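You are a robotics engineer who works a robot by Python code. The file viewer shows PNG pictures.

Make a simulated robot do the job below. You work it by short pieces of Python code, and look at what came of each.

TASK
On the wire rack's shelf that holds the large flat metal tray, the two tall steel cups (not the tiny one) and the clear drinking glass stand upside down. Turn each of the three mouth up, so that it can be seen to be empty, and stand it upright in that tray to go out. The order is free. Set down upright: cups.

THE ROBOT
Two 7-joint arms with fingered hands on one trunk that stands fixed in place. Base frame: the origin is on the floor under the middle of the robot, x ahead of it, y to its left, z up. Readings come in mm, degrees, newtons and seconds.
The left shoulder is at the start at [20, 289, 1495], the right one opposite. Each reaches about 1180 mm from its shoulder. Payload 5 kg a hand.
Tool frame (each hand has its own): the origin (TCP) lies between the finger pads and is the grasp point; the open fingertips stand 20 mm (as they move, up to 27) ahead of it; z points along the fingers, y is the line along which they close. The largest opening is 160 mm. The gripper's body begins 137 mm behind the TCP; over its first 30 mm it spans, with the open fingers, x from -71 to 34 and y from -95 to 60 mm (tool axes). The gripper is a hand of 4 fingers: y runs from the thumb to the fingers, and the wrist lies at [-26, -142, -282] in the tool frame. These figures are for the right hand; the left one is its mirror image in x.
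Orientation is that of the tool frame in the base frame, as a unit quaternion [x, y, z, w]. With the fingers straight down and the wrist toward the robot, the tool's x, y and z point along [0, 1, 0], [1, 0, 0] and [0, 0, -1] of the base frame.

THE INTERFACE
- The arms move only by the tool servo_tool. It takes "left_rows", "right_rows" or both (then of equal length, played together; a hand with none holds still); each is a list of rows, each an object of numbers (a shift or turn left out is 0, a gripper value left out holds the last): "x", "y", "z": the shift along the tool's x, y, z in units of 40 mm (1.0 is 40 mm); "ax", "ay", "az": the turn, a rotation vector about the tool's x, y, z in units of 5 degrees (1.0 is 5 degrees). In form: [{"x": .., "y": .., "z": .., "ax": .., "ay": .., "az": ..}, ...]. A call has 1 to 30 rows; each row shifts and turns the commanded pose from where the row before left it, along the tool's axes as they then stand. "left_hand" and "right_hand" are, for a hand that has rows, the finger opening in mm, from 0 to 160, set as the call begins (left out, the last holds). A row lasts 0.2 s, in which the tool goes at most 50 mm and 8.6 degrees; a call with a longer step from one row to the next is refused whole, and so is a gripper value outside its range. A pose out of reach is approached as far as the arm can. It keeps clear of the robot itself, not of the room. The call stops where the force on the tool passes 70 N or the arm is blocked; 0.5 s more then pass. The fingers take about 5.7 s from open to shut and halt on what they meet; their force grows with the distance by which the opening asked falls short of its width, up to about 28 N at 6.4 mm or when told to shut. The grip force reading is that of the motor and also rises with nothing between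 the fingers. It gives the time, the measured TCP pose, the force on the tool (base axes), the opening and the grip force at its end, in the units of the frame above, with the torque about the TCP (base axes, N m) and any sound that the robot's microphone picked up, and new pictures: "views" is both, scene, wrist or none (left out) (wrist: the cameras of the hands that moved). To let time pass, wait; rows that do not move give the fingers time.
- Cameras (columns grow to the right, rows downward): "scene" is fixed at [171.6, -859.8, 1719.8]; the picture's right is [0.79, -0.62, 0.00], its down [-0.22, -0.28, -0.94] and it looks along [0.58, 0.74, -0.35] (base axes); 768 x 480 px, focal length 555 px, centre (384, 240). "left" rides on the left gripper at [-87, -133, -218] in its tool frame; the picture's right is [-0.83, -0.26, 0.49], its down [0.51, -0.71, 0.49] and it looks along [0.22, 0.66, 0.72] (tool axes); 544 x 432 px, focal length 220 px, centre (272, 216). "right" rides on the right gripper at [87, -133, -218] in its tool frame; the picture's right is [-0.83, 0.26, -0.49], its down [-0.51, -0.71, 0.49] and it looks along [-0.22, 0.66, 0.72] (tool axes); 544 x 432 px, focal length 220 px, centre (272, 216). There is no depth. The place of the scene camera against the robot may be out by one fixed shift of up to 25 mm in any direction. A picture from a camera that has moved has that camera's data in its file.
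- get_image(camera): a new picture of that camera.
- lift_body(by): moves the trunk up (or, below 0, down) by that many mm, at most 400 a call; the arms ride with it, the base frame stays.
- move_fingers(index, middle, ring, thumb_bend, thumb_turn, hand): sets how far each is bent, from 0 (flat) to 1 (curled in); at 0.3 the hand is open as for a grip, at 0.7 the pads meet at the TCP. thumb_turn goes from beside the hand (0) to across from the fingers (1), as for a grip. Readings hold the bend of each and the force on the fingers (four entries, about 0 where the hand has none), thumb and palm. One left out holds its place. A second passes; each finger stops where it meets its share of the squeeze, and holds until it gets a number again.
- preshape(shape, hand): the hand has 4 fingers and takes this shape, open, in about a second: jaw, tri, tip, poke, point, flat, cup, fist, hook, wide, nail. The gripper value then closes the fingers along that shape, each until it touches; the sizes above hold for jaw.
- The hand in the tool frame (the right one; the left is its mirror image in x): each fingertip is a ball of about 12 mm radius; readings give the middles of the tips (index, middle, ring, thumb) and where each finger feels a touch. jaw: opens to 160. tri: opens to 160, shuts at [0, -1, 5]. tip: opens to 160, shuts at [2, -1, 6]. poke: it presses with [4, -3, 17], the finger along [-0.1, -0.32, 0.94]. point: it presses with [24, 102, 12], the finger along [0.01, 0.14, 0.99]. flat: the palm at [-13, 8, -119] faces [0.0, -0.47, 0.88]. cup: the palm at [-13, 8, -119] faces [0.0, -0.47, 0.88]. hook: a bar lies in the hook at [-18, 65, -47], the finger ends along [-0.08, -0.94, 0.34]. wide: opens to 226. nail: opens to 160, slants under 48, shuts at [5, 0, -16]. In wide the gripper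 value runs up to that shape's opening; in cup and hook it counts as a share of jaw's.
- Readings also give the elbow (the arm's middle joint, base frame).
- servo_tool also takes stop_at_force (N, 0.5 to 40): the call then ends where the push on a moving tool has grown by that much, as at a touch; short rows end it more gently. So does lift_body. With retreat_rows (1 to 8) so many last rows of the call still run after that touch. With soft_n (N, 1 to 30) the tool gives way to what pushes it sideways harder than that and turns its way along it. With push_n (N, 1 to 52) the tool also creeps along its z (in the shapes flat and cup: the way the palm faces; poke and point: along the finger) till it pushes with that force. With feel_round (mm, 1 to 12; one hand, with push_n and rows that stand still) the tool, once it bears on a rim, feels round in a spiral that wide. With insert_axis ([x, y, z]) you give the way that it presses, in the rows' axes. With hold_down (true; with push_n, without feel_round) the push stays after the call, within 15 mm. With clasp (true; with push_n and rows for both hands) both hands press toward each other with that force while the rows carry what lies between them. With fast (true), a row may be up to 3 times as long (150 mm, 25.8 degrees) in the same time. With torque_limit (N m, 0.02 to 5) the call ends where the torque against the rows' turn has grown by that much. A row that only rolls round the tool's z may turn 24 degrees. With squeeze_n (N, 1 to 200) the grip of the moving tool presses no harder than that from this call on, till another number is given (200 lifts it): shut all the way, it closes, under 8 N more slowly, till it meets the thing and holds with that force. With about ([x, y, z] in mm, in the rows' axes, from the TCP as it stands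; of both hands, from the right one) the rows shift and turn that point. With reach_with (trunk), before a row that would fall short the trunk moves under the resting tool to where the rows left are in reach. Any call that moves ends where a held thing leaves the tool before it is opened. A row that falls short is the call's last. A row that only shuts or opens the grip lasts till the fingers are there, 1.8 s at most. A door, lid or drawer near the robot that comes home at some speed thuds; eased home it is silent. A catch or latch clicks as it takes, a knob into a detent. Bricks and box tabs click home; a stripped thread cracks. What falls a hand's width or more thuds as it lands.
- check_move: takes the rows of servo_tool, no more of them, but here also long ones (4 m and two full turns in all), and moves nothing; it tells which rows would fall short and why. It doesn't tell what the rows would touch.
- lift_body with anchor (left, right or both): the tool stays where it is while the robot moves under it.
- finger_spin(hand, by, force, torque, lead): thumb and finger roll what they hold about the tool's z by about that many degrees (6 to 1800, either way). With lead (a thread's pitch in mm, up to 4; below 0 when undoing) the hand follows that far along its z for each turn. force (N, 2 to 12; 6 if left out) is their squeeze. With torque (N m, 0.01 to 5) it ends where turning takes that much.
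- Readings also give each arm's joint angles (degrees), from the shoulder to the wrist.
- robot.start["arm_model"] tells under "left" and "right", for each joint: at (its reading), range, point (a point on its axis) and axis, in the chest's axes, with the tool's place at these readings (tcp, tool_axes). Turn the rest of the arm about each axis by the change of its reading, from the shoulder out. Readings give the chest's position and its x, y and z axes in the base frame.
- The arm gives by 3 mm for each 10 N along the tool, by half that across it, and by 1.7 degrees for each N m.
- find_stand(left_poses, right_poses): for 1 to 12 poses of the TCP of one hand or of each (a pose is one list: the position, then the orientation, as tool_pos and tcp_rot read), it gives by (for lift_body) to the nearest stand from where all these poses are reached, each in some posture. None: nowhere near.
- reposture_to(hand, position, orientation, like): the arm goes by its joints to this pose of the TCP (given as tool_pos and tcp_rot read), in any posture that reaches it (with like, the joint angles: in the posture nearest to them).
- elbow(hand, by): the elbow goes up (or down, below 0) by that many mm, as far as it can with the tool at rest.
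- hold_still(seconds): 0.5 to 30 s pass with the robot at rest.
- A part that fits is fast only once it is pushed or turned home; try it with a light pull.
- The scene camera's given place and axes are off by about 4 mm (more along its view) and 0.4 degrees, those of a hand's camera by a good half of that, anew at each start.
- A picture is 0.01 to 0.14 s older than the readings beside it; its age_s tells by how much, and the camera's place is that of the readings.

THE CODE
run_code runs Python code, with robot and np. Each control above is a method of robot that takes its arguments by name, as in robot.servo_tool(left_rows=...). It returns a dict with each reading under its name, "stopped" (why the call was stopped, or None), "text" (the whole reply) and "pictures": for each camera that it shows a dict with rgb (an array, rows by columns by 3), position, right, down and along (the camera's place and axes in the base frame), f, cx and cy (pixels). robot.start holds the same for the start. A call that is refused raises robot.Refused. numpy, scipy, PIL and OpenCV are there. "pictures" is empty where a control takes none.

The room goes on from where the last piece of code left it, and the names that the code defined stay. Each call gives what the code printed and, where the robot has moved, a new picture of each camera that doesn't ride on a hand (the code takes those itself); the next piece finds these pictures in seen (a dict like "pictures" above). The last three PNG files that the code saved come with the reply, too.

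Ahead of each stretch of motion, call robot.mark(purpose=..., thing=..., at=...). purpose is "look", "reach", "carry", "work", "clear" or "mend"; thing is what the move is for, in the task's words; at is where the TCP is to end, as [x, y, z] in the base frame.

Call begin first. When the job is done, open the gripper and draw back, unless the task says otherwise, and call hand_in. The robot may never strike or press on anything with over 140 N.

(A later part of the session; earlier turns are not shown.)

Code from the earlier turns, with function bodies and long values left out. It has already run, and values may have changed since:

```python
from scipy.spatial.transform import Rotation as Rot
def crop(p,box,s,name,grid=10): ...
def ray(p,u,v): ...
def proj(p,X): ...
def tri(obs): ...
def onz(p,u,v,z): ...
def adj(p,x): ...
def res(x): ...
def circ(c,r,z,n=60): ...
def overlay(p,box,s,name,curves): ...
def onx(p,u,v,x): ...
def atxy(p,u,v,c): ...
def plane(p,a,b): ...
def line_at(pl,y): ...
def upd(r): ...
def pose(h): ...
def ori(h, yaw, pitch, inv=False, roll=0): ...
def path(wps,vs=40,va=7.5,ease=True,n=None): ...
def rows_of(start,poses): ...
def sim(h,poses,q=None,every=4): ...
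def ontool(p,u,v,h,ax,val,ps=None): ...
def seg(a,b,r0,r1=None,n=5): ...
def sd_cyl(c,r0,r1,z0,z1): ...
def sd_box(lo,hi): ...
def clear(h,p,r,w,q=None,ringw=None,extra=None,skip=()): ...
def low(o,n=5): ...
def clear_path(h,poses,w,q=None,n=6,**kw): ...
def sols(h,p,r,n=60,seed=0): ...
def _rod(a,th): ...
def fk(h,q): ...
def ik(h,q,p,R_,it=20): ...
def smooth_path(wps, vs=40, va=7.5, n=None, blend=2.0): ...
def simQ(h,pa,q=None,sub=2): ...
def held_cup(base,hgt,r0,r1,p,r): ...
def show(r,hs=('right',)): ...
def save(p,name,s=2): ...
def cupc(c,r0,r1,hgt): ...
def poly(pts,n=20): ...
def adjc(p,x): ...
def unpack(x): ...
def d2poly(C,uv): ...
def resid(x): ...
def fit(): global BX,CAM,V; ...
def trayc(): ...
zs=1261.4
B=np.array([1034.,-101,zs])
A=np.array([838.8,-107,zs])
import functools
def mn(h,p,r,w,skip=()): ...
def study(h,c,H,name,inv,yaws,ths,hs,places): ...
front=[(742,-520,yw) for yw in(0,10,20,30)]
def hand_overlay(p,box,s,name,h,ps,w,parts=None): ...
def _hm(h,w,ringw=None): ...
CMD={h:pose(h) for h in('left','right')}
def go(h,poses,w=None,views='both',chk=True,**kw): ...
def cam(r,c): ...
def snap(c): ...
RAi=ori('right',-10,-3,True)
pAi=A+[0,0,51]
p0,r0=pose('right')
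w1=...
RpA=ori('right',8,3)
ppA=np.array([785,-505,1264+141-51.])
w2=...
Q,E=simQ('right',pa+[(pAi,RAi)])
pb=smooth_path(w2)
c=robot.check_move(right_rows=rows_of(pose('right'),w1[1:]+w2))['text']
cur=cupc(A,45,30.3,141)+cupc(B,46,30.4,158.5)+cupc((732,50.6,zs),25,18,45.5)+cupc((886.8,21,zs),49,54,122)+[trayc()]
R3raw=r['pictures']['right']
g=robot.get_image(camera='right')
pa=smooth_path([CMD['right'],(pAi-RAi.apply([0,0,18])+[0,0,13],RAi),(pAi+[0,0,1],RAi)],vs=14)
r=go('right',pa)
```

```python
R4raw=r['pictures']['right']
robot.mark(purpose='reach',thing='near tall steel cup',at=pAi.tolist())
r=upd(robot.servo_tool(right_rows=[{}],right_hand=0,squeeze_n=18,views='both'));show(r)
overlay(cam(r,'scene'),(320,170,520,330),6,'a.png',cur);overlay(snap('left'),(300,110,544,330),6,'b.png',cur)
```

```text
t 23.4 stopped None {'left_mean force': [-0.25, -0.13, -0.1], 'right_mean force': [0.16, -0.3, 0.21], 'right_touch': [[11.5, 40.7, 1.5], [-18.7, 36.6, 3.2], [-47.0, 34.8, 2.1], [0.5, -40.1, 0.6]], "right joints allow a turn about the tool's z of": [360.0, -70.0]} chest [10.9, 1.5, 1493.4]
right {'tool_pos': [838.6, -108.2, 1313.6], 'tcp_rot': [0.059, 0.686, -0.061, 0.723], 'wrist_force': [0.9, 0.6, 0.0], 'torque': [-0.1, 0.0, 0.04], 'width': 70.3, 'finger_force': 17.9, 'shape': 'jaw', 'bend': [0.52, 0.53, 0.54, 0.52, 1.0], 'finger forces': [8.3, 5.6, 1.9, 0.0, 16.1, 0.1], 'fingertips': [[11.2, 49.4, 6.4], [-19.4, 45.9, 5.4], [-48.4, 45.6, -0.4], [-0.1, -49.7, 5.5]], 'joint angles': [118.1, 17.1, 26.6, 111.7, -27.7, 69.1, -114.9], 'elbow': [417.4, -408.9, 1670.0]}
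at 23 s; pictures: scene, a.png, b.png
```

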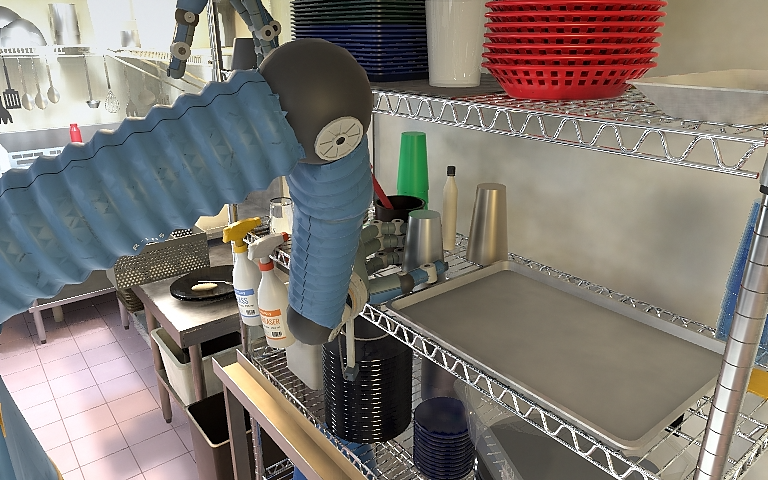

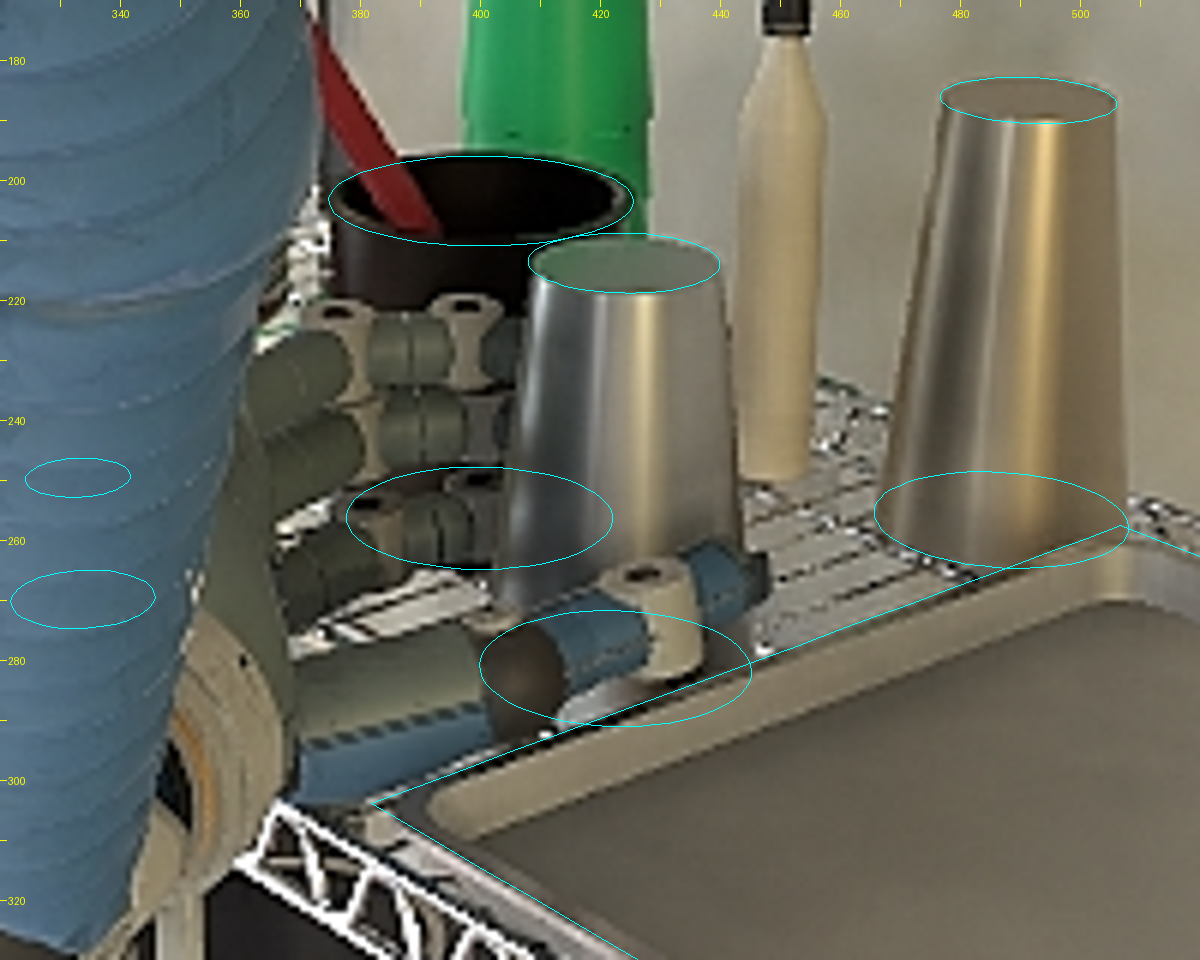

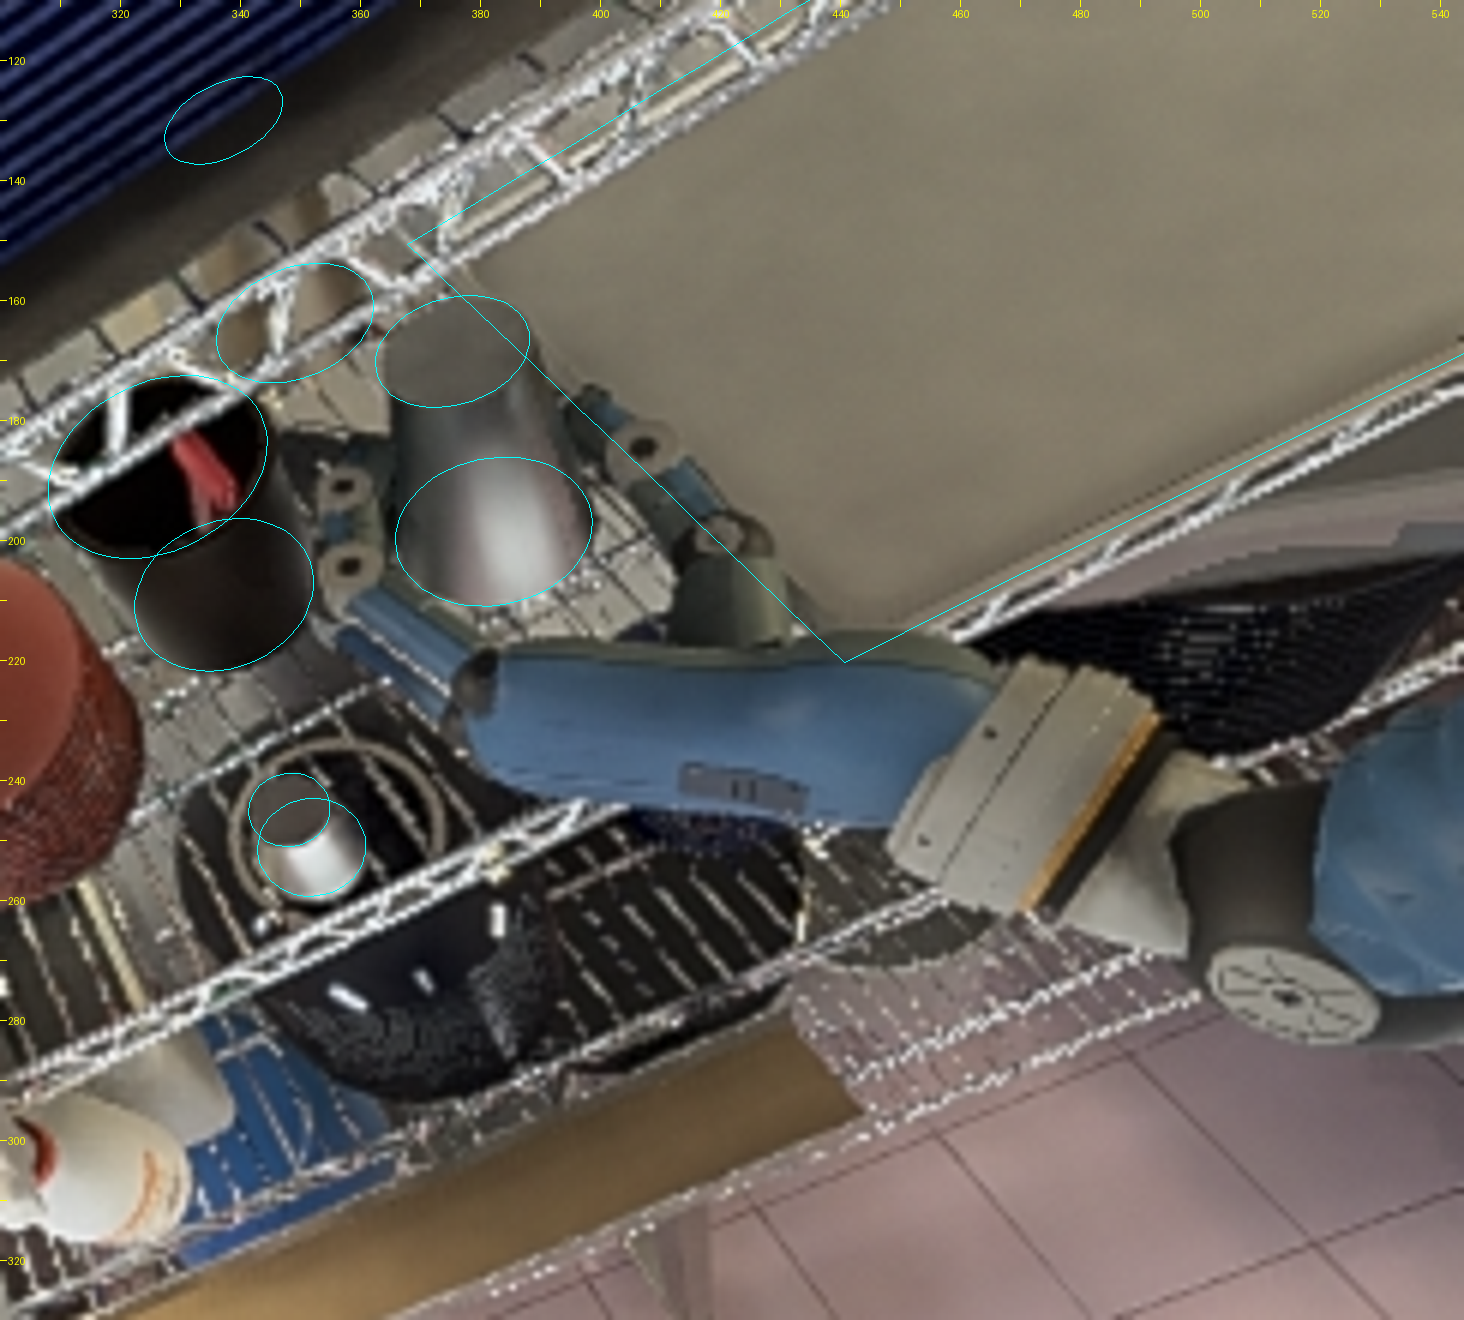

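```python
gp,gr=pose('right')
def rel(gp,gr,c,H):return gr.inv().apply(np.array(c)-gp),gr.inv().apply(np.array(c)+[0,0,H]-gp)   # mouth, base in tool
mouthA,baseA=rel(gp,gr,A,141)
RpA=ori('right',6,3);ppA=np.array([785,-520,1263.5])-RpA.apply(baseA);print(ppA,RpA.apply(mouthA-baseA))
w2=[CMD['right'],(pAi+[-5,-3,42],RAi),(np.array([755,-175,1400.]),ori('right',-4,2,roll=-160)),(np.array([735,-325,1425.]),ori('right',8,15,roll=-90)),(np.array([770,-495,1410.]),ori('right',7,4,roll=-10)),(ppA+[0,0,34],RpA),(ppA+[0,0,14],RpA)]
pb=smooth_path(w2,vs=32,va=7.2);print(len(pb),clear_path('right',pb[1:],80,extra=held_cup(A,141,45,31,pAi,RAi),skip=('A',)))
robot.mark(purpose='carry',thing='near tall steel cup',at=ppA.tolist())
r=go('right',pb)
def circ3(c,ax,r,n=50):
    ax=ax/np.linalg.norm(ax);u=np.cross(ax,[.3,.5,.8]);u/=np.linalg.norm(u);v=np.cross(ax,u);a=np.linspace(0,2*np.pi,n)[:,None];return c+r*(np.cos(a)*u+np.sin(a)*v)
def heldc(h,m,b,rm,rb):
    p,r=pose(h);M=r.apply(m)+p;Bq=r.apply(b)+p;return [circ3(M,M-Bq,rm),circ3(Bq,M-Bq,rb)]
cur=heldc('right',mouthA,baseA,45,30.3)+[trayc()]+cupc(B,46,30.4,158.5)
overlay(cam(r,'right'),(100,50,450,400),4,'a.png',cur);overlay(cam(r,'scene'),(400,180,768,480),4,'b.png',cur);overlay(snap('left'),(344,0,544,200),6,'c.png',cur)
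```

```text
[ 784.9 -518.6 1352.3] [ -0.    0.2 141. ]
29 [('floor', (-5.4, 'held', 27)), ('shelf', (-2.8, 'held', 27)), ('rimL', (18.8, 'held', 0)), ('rimF', (20.2, 'ring', 27)), ('rimR', (21.5, 'ring', 27)), ('pot', (24.5, 'middle', 0))]
t 30.5 stopped None {'right_touch': [[11.1, 39.6, 2.3], [-19.0, 36.8, 3.1], [-47.6, 34.7, 0.7], [0.5, -39.2, -0.2]], "right joints allow a turn about the tool's z of": [160.0, -360.0]} chest [9.1, -2.4, 1493.3]
right {'tool_pos': [785.0, -519.0, 1366.0], 'tcp_rot': [0.725, 0.038, 0.687, -0.037], 'wrist_force': [0.4, -0.2, -1.7], 'torque': [-0.04, 0.0, -0.02], 'width': 69.4, 'finger_force': 17.8, 'shape': 'jaw', 'bend': [0.52, 0.53, 0.54, 0.52, 1.0], 'finger forces': [9.1, 5.6, 1.8, 0.0, 15.9, 0.0], 'fingertips': [[10.8, 48.2, 6.5], [-19.4, 45.9, 5.4], [-47.4, 44.6, 0.4], [-1.5, -50.2, 5.2]], 'joint angles': [100.4, 67.1, 58.4, 119.8, -7.8, 83.6, 19.2], 'elbow': [220.4, -691.4, 1514.5]}
  off [ 0.1 -0.4 -0.3] [0.07, 0.09, 0.08]
at 31 s; pictures: scene, a.png, b.png, c.png
```

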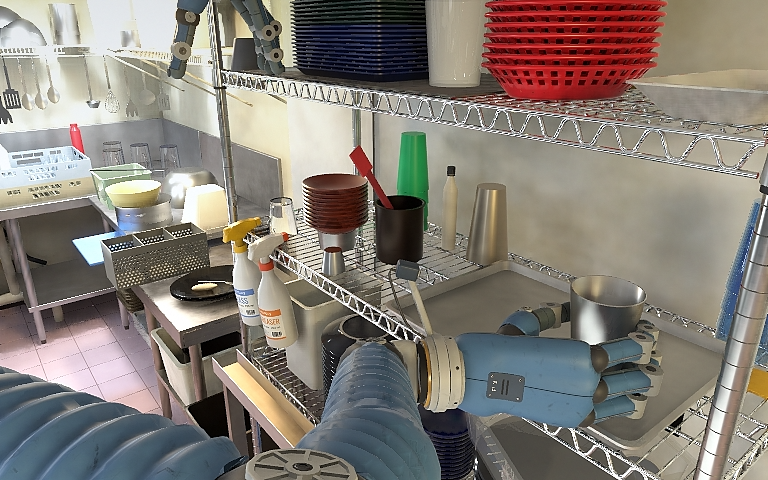

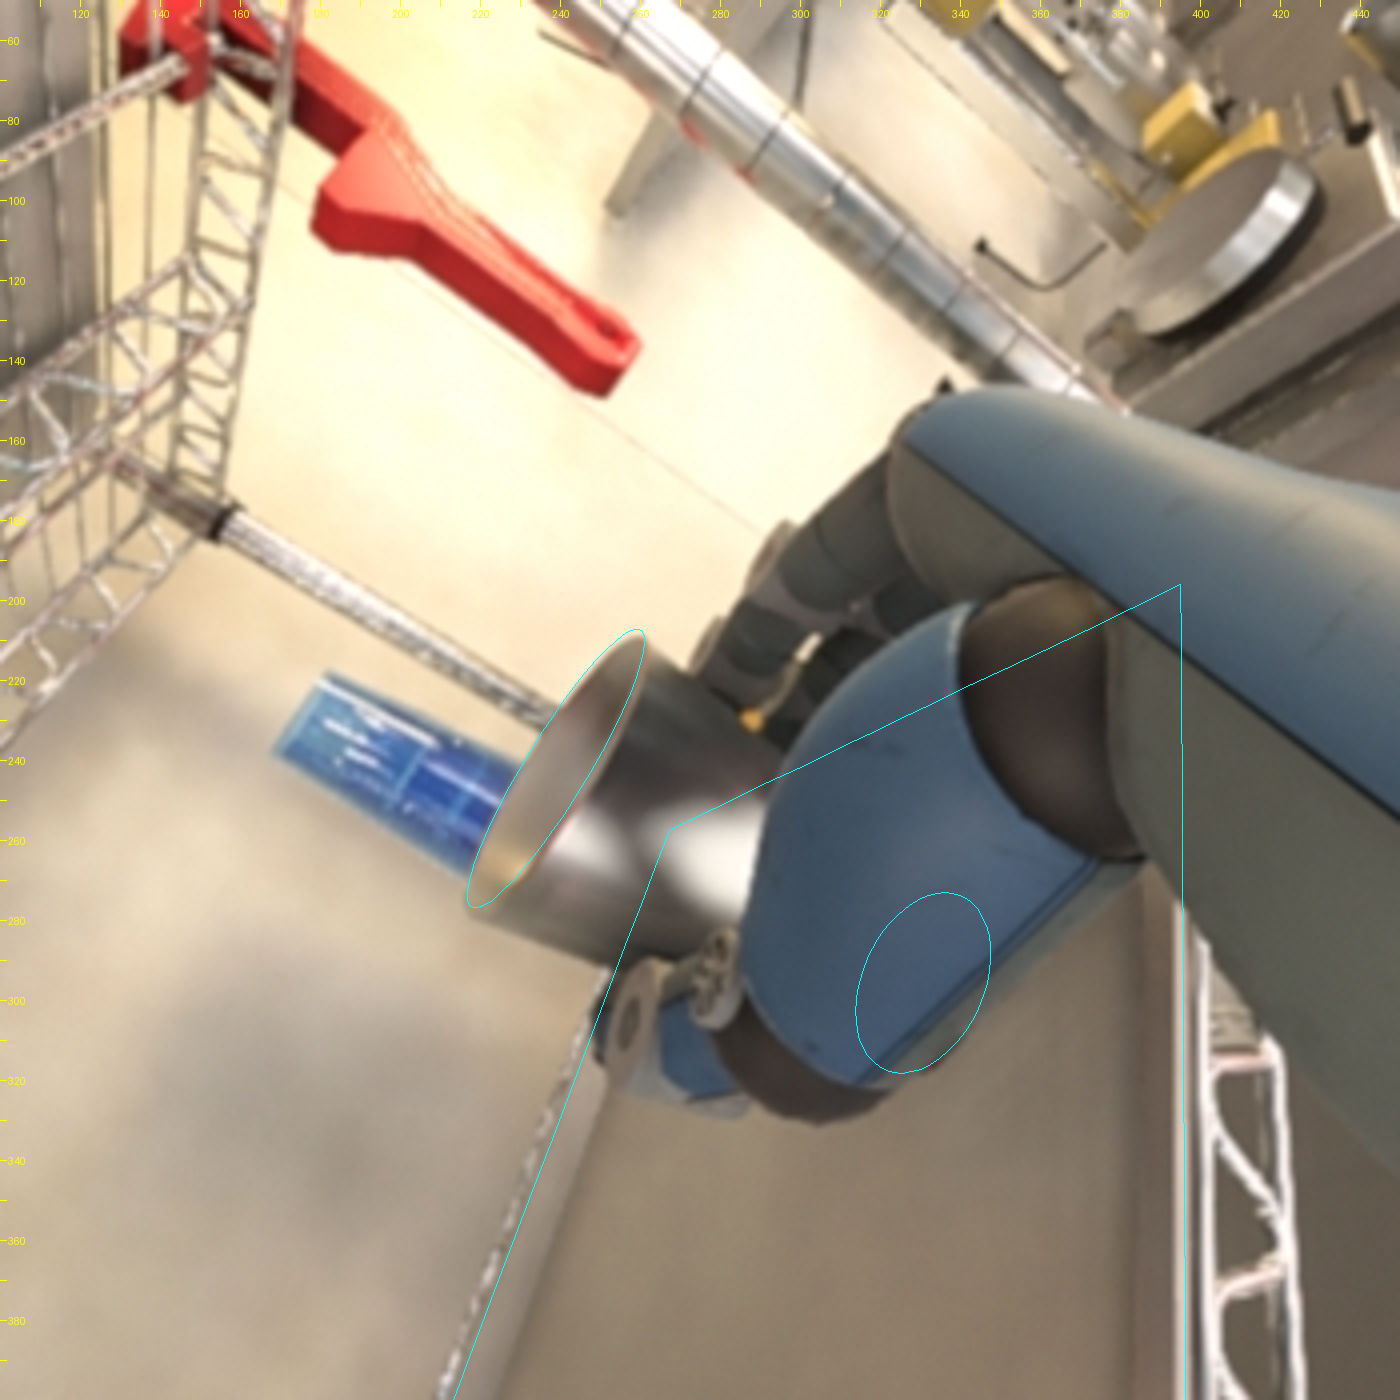

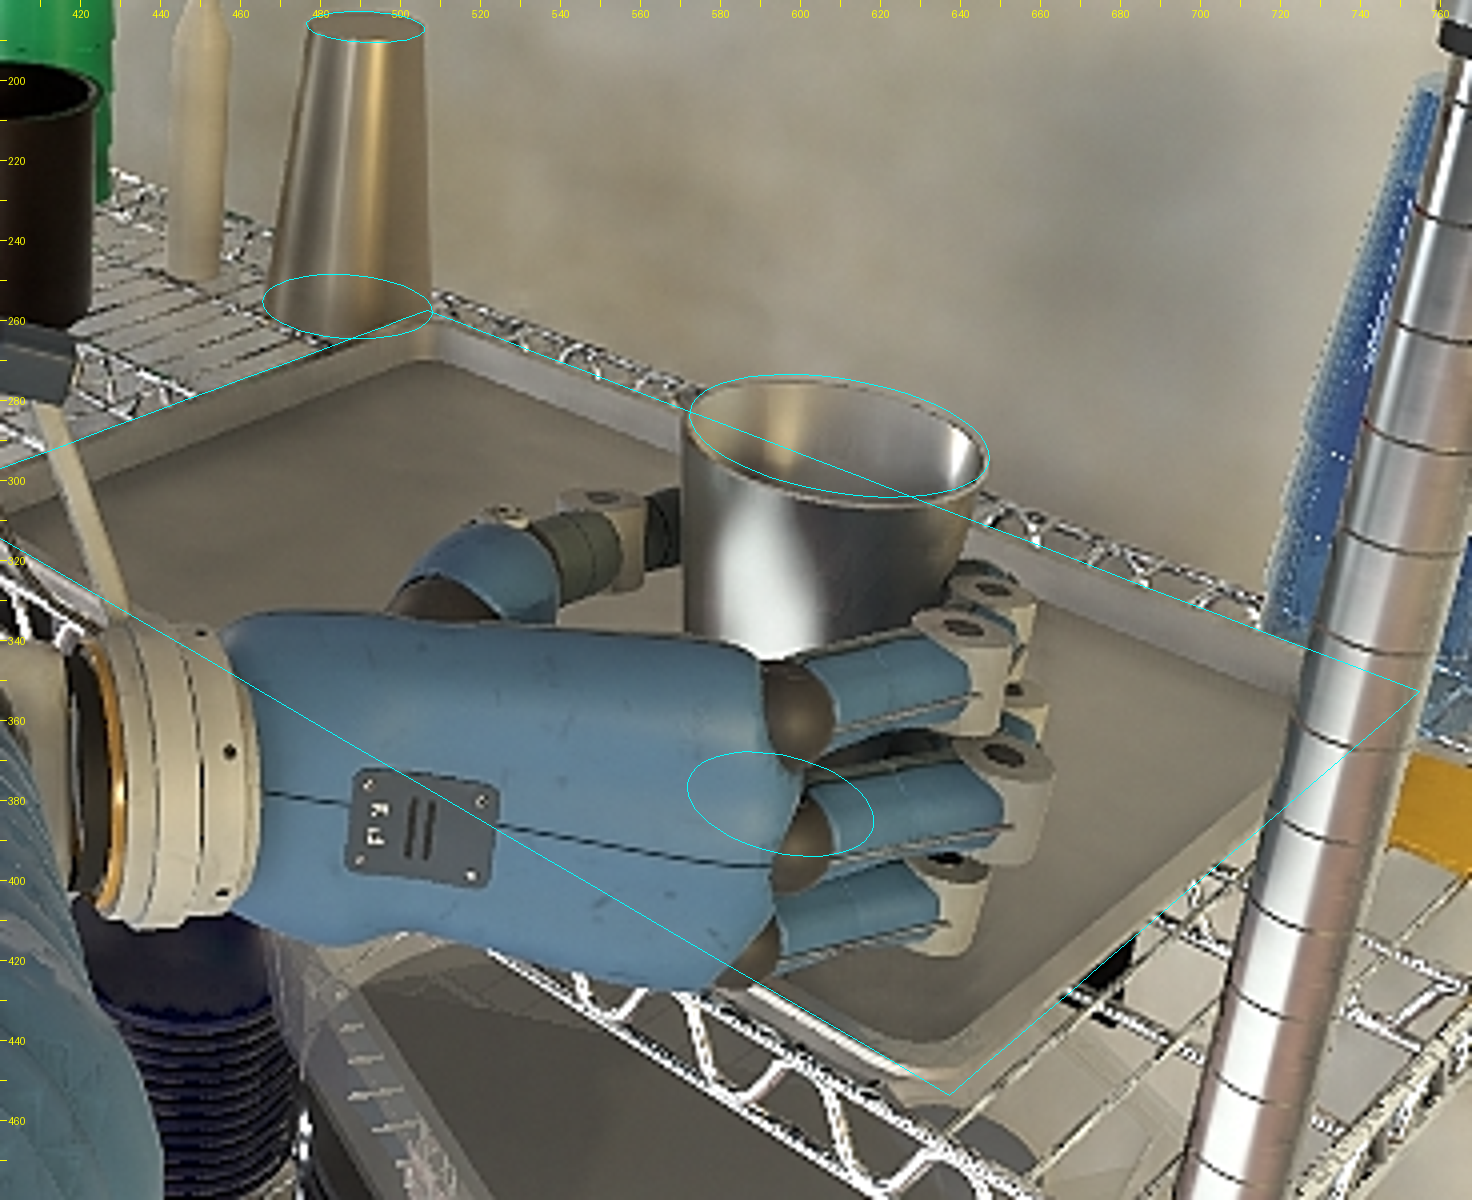

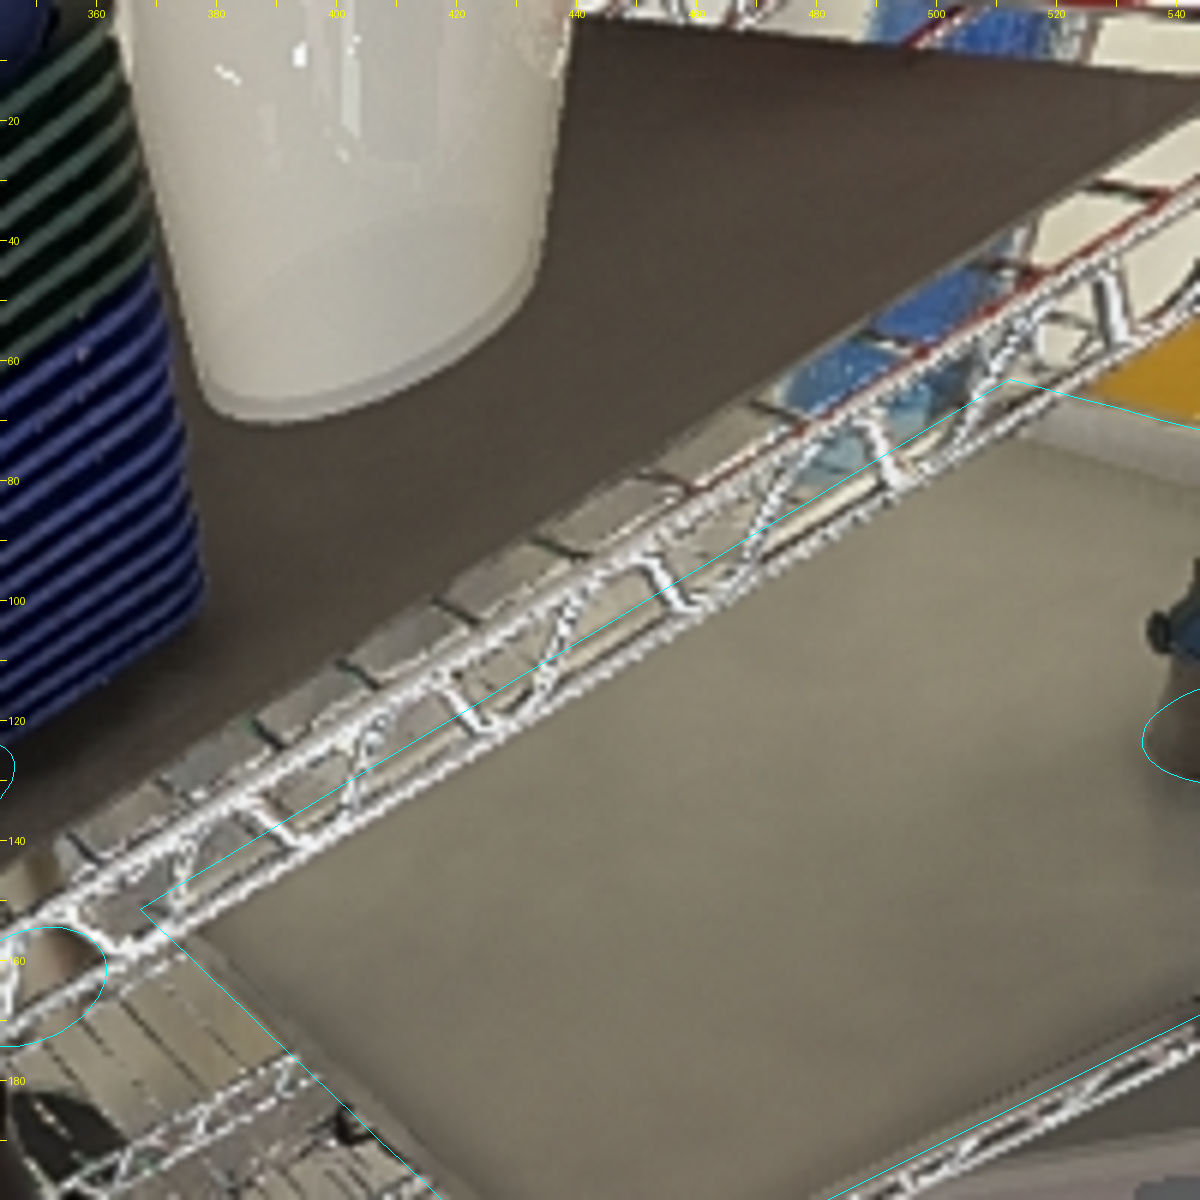

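```python
def lower(h,d,step=2.5,f=2.5):
    p,r_=CMD[h];n=int(round(d/step));return go(h,[(p-[0,0,step*(i+1)],r_) for i in range(n)],stop_at_force=f)
r=lower('right',20)
cur=heldc('right',mouthA,baseA,45,30.3)+[trayc()]+cupc(B,46,30.4,158.5)
overlay(cam(r,'right'),(100,50,450,400),4,'a.png',cur);overlay(cam(r,'scene'),(400,180,768,480),4,'b.png',cur)
```

```text
t 31.7 stopped stopped in row 3 (right hand): the force on the tool changed by as much as was asked; the commanded pose now lies on the row's line, as far along as the tool got {'right_touch': [[10.9, 39.7, 1.6], [-18.3, 37.1, 2.0], [-46.3, 33.9, 1.5], [1.6, -39.9, -0.1]], "right joints allow a turn about the tool's z of": [160.0, -360.0], 'stopped in row 3 (right hand)': "the force on the tool changed by as much as was asked; the commanded pose now lies on the row's line, as far along as the tool got"} chest [9.1, -2.5, 1493.2]
right {'tool_pos': [786.0, -519.0, 1364.0], 'tcp_rot': [0.726, 0.038, 0.686, -0.037], 'wrist_force': [0.1, -0.3, -0.9], 'torque': [0.03, -0.01, 0.0], 'width': 70.1, 'finger_force': 18.0, 'shape': 'jaw', 'bend': [0.52, 0.53, 0.55, 0.53, 1.0], 'finger forces': [8.5, 6.6, 1.9, 0.0, 16.2, 0.0], 'fingertips': [[10.2, 47.9, 5.8], [-19.4, 45.9, 5.4], [-47.4, 44.6, 0.4], [0.6, -50.2, 4.8]], 'joint angles': [100.3, 67.0, 58.2, 119.6, -7.9, 83.5, 19.5], 'elbow': [223.7, -687.2, 1514.4]}
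  off [ 1.1 -0.4 17.7] [0.07, 0.25, 0.08]
at 32 s; pictures: scene, a.png, b.png
```

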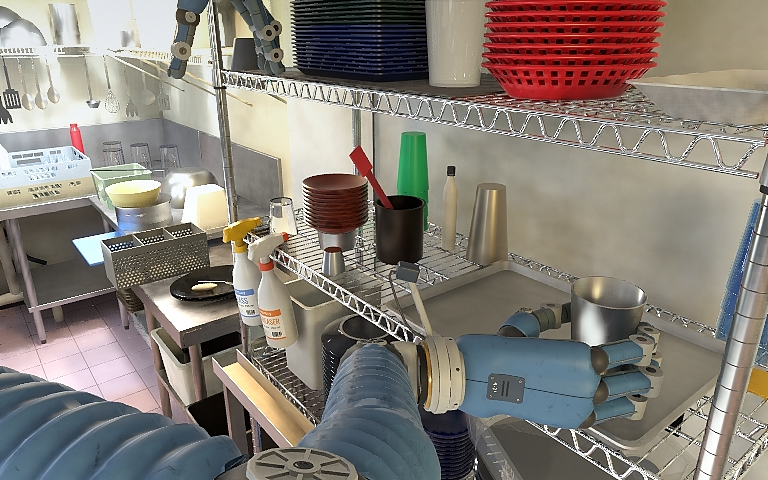

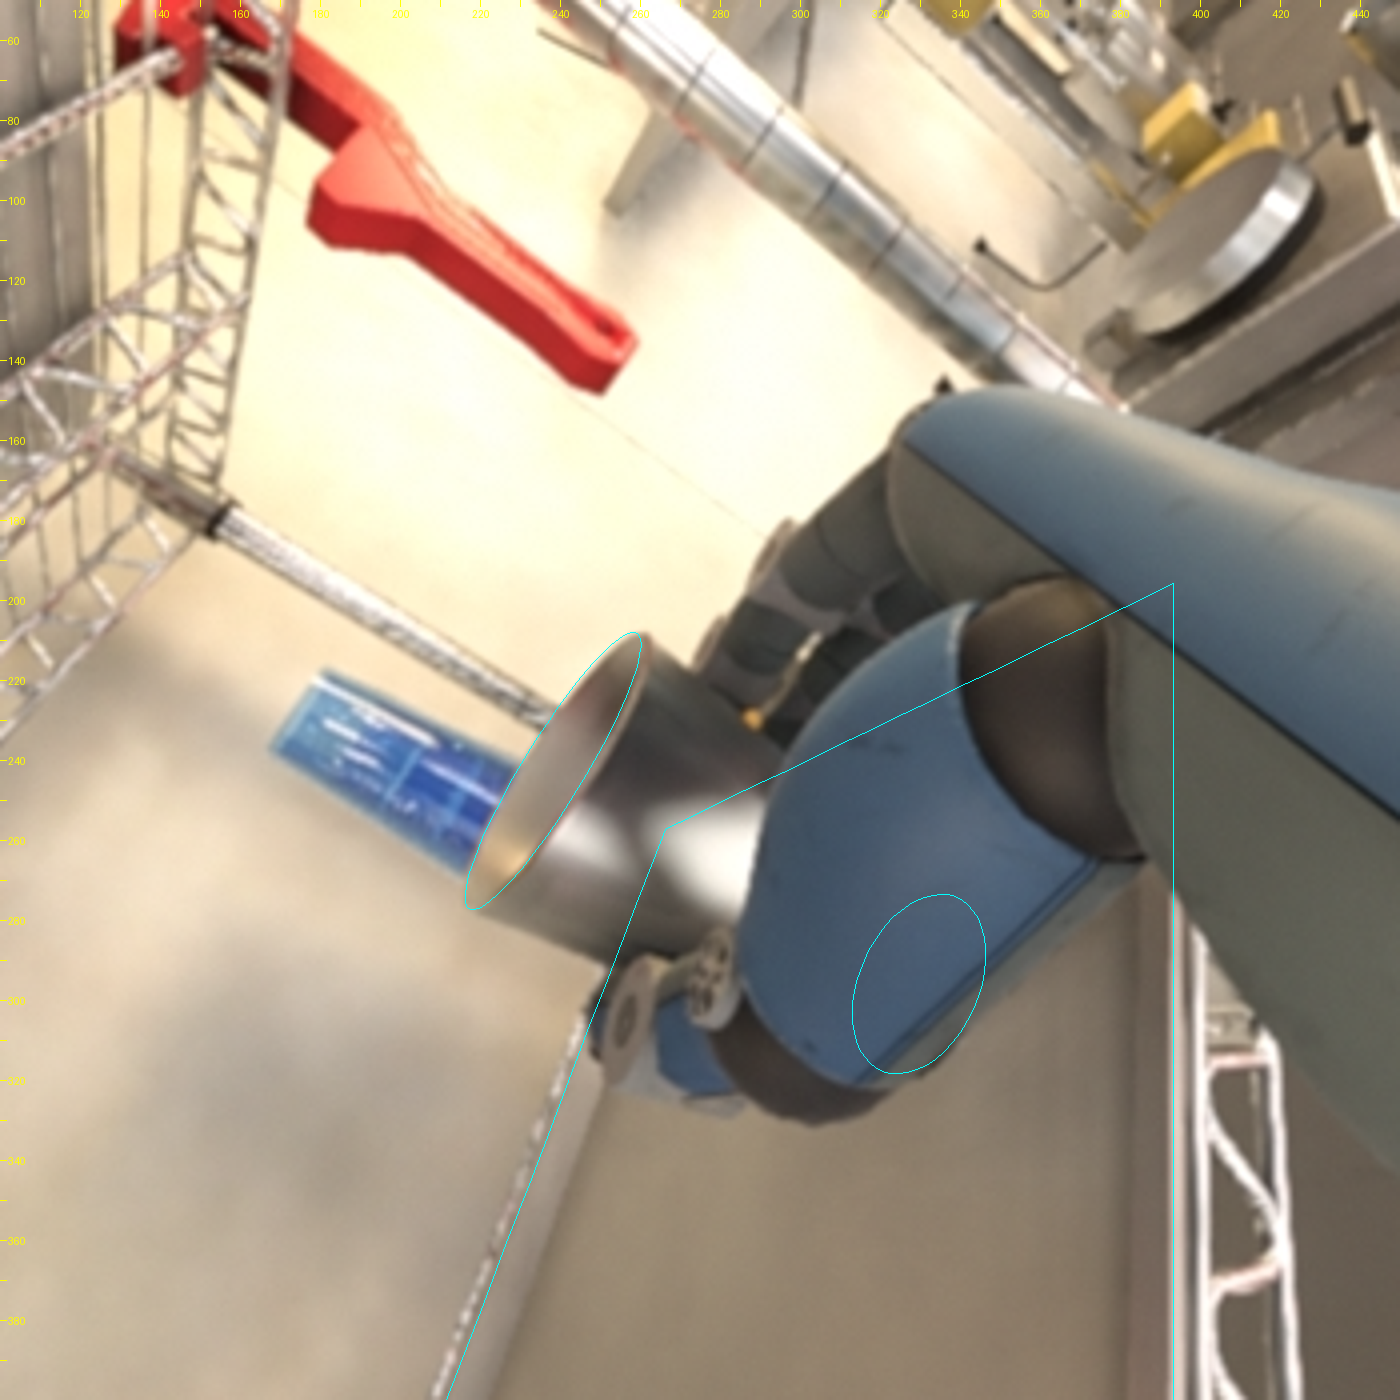

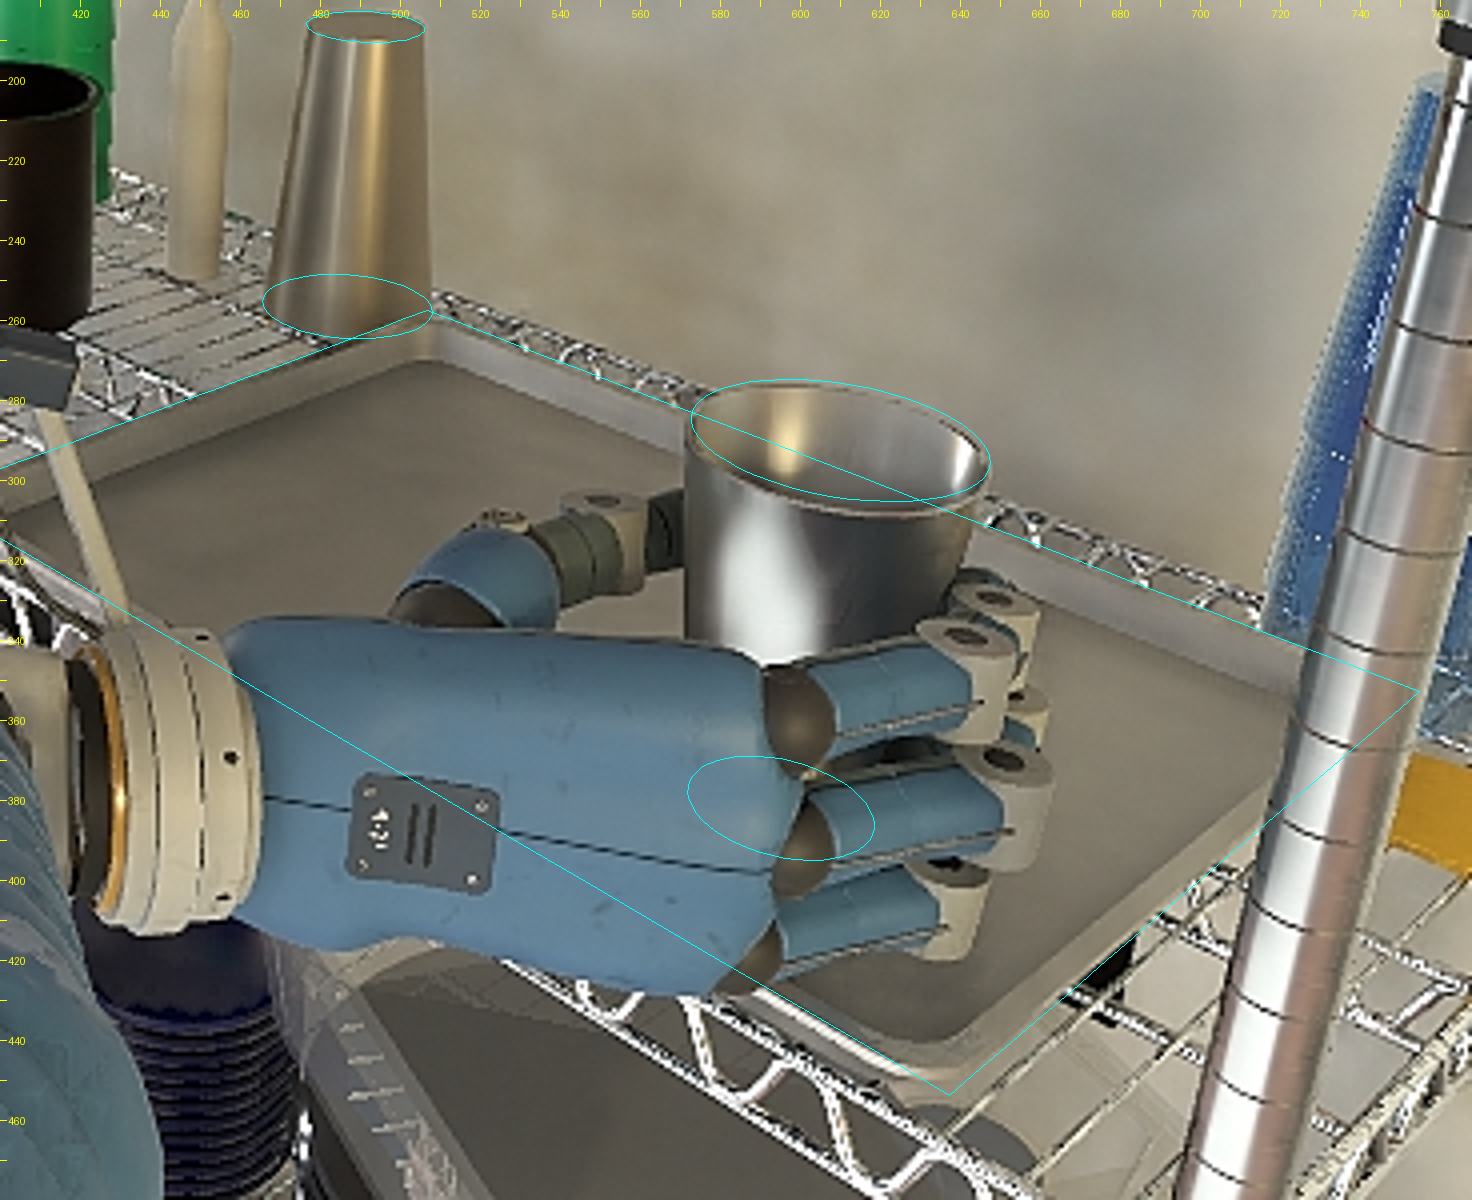

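```python
R5=cam(r,'right');S5=cam(r,'scene');L5=snap('left')
pl=[plane(S5,(515,271.3),(722,355)),plane(CAM['R'],(212,153.5),(281,197)),plane(CAM['R1'],(334,130),(315,166)),plane(R5,(246,337),(223,399))]
for y in(-200,-400,-600):print(y,line_at(pl,y))
for z in(1264,1270,1275):
    print(z,'back',onz(S5,600,304.5,z),onz(CAM['R'],250,177.5,z),onz(R5,235,367,z),'left',onz(S5,450,289.3,z),onz(CAM['R'],175,184,z),'right',onz(CAM['R1'],400,80,z))
crop(R5,(190,280,430,432),6,'a.png');crop(S5,(440,240,600,330),9,'b.png')
R4=adjc(R4raw,BX[12:18]);overlay(R4,(150,250,400,432),6,'c.png',[trayc(),poly([(700,-185,zs),(700,-620,zs)]),poly([(700,-185,1275),(700,-620,1275)])])
```

```text
-200 (array([ 995.1, 1274.3]), array([ 0.2, -0.6,  3.1, -3.4]))
-400 (array([ 998.1, 1272.4]), array([-0. , -0.2,  1.1, -1.3]))
-600 (array([1001.2, 1270.5]), array([-0.3,  0.2, -0.8,  0.8]))
1264 back [1017.6 -386.  1264. ] [1006.6 -360.8 1264. ] [1019.8 -410.  1264. ] left [ 851.4 -171.4 1264. ] [ 815.6 -185.4 1264. ] right [ 777.8 -635.5 1264. ]
1270 back [1006.6 -392.  1270. ] [1000.  -360.4 1270. ] [1006.1 -409.9 1270. ] left [ 842.5 -180.1 1270. ] [ 811.2 -186.9 1270. ] right [ 768.3 -619.2 1270. ]
1275 back [ 997.4 -396.9 1275. ] [ 994.6 -360.  1275. ] [ 994.7 -409.9 1275. ] left [ 835.1 -187.3 1275. ] [ 807.5 -188.2 1275. ] right [ 760.5 -605.7 1275. ]
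at 32 s; pictures: a.png, b.png, c.png
```

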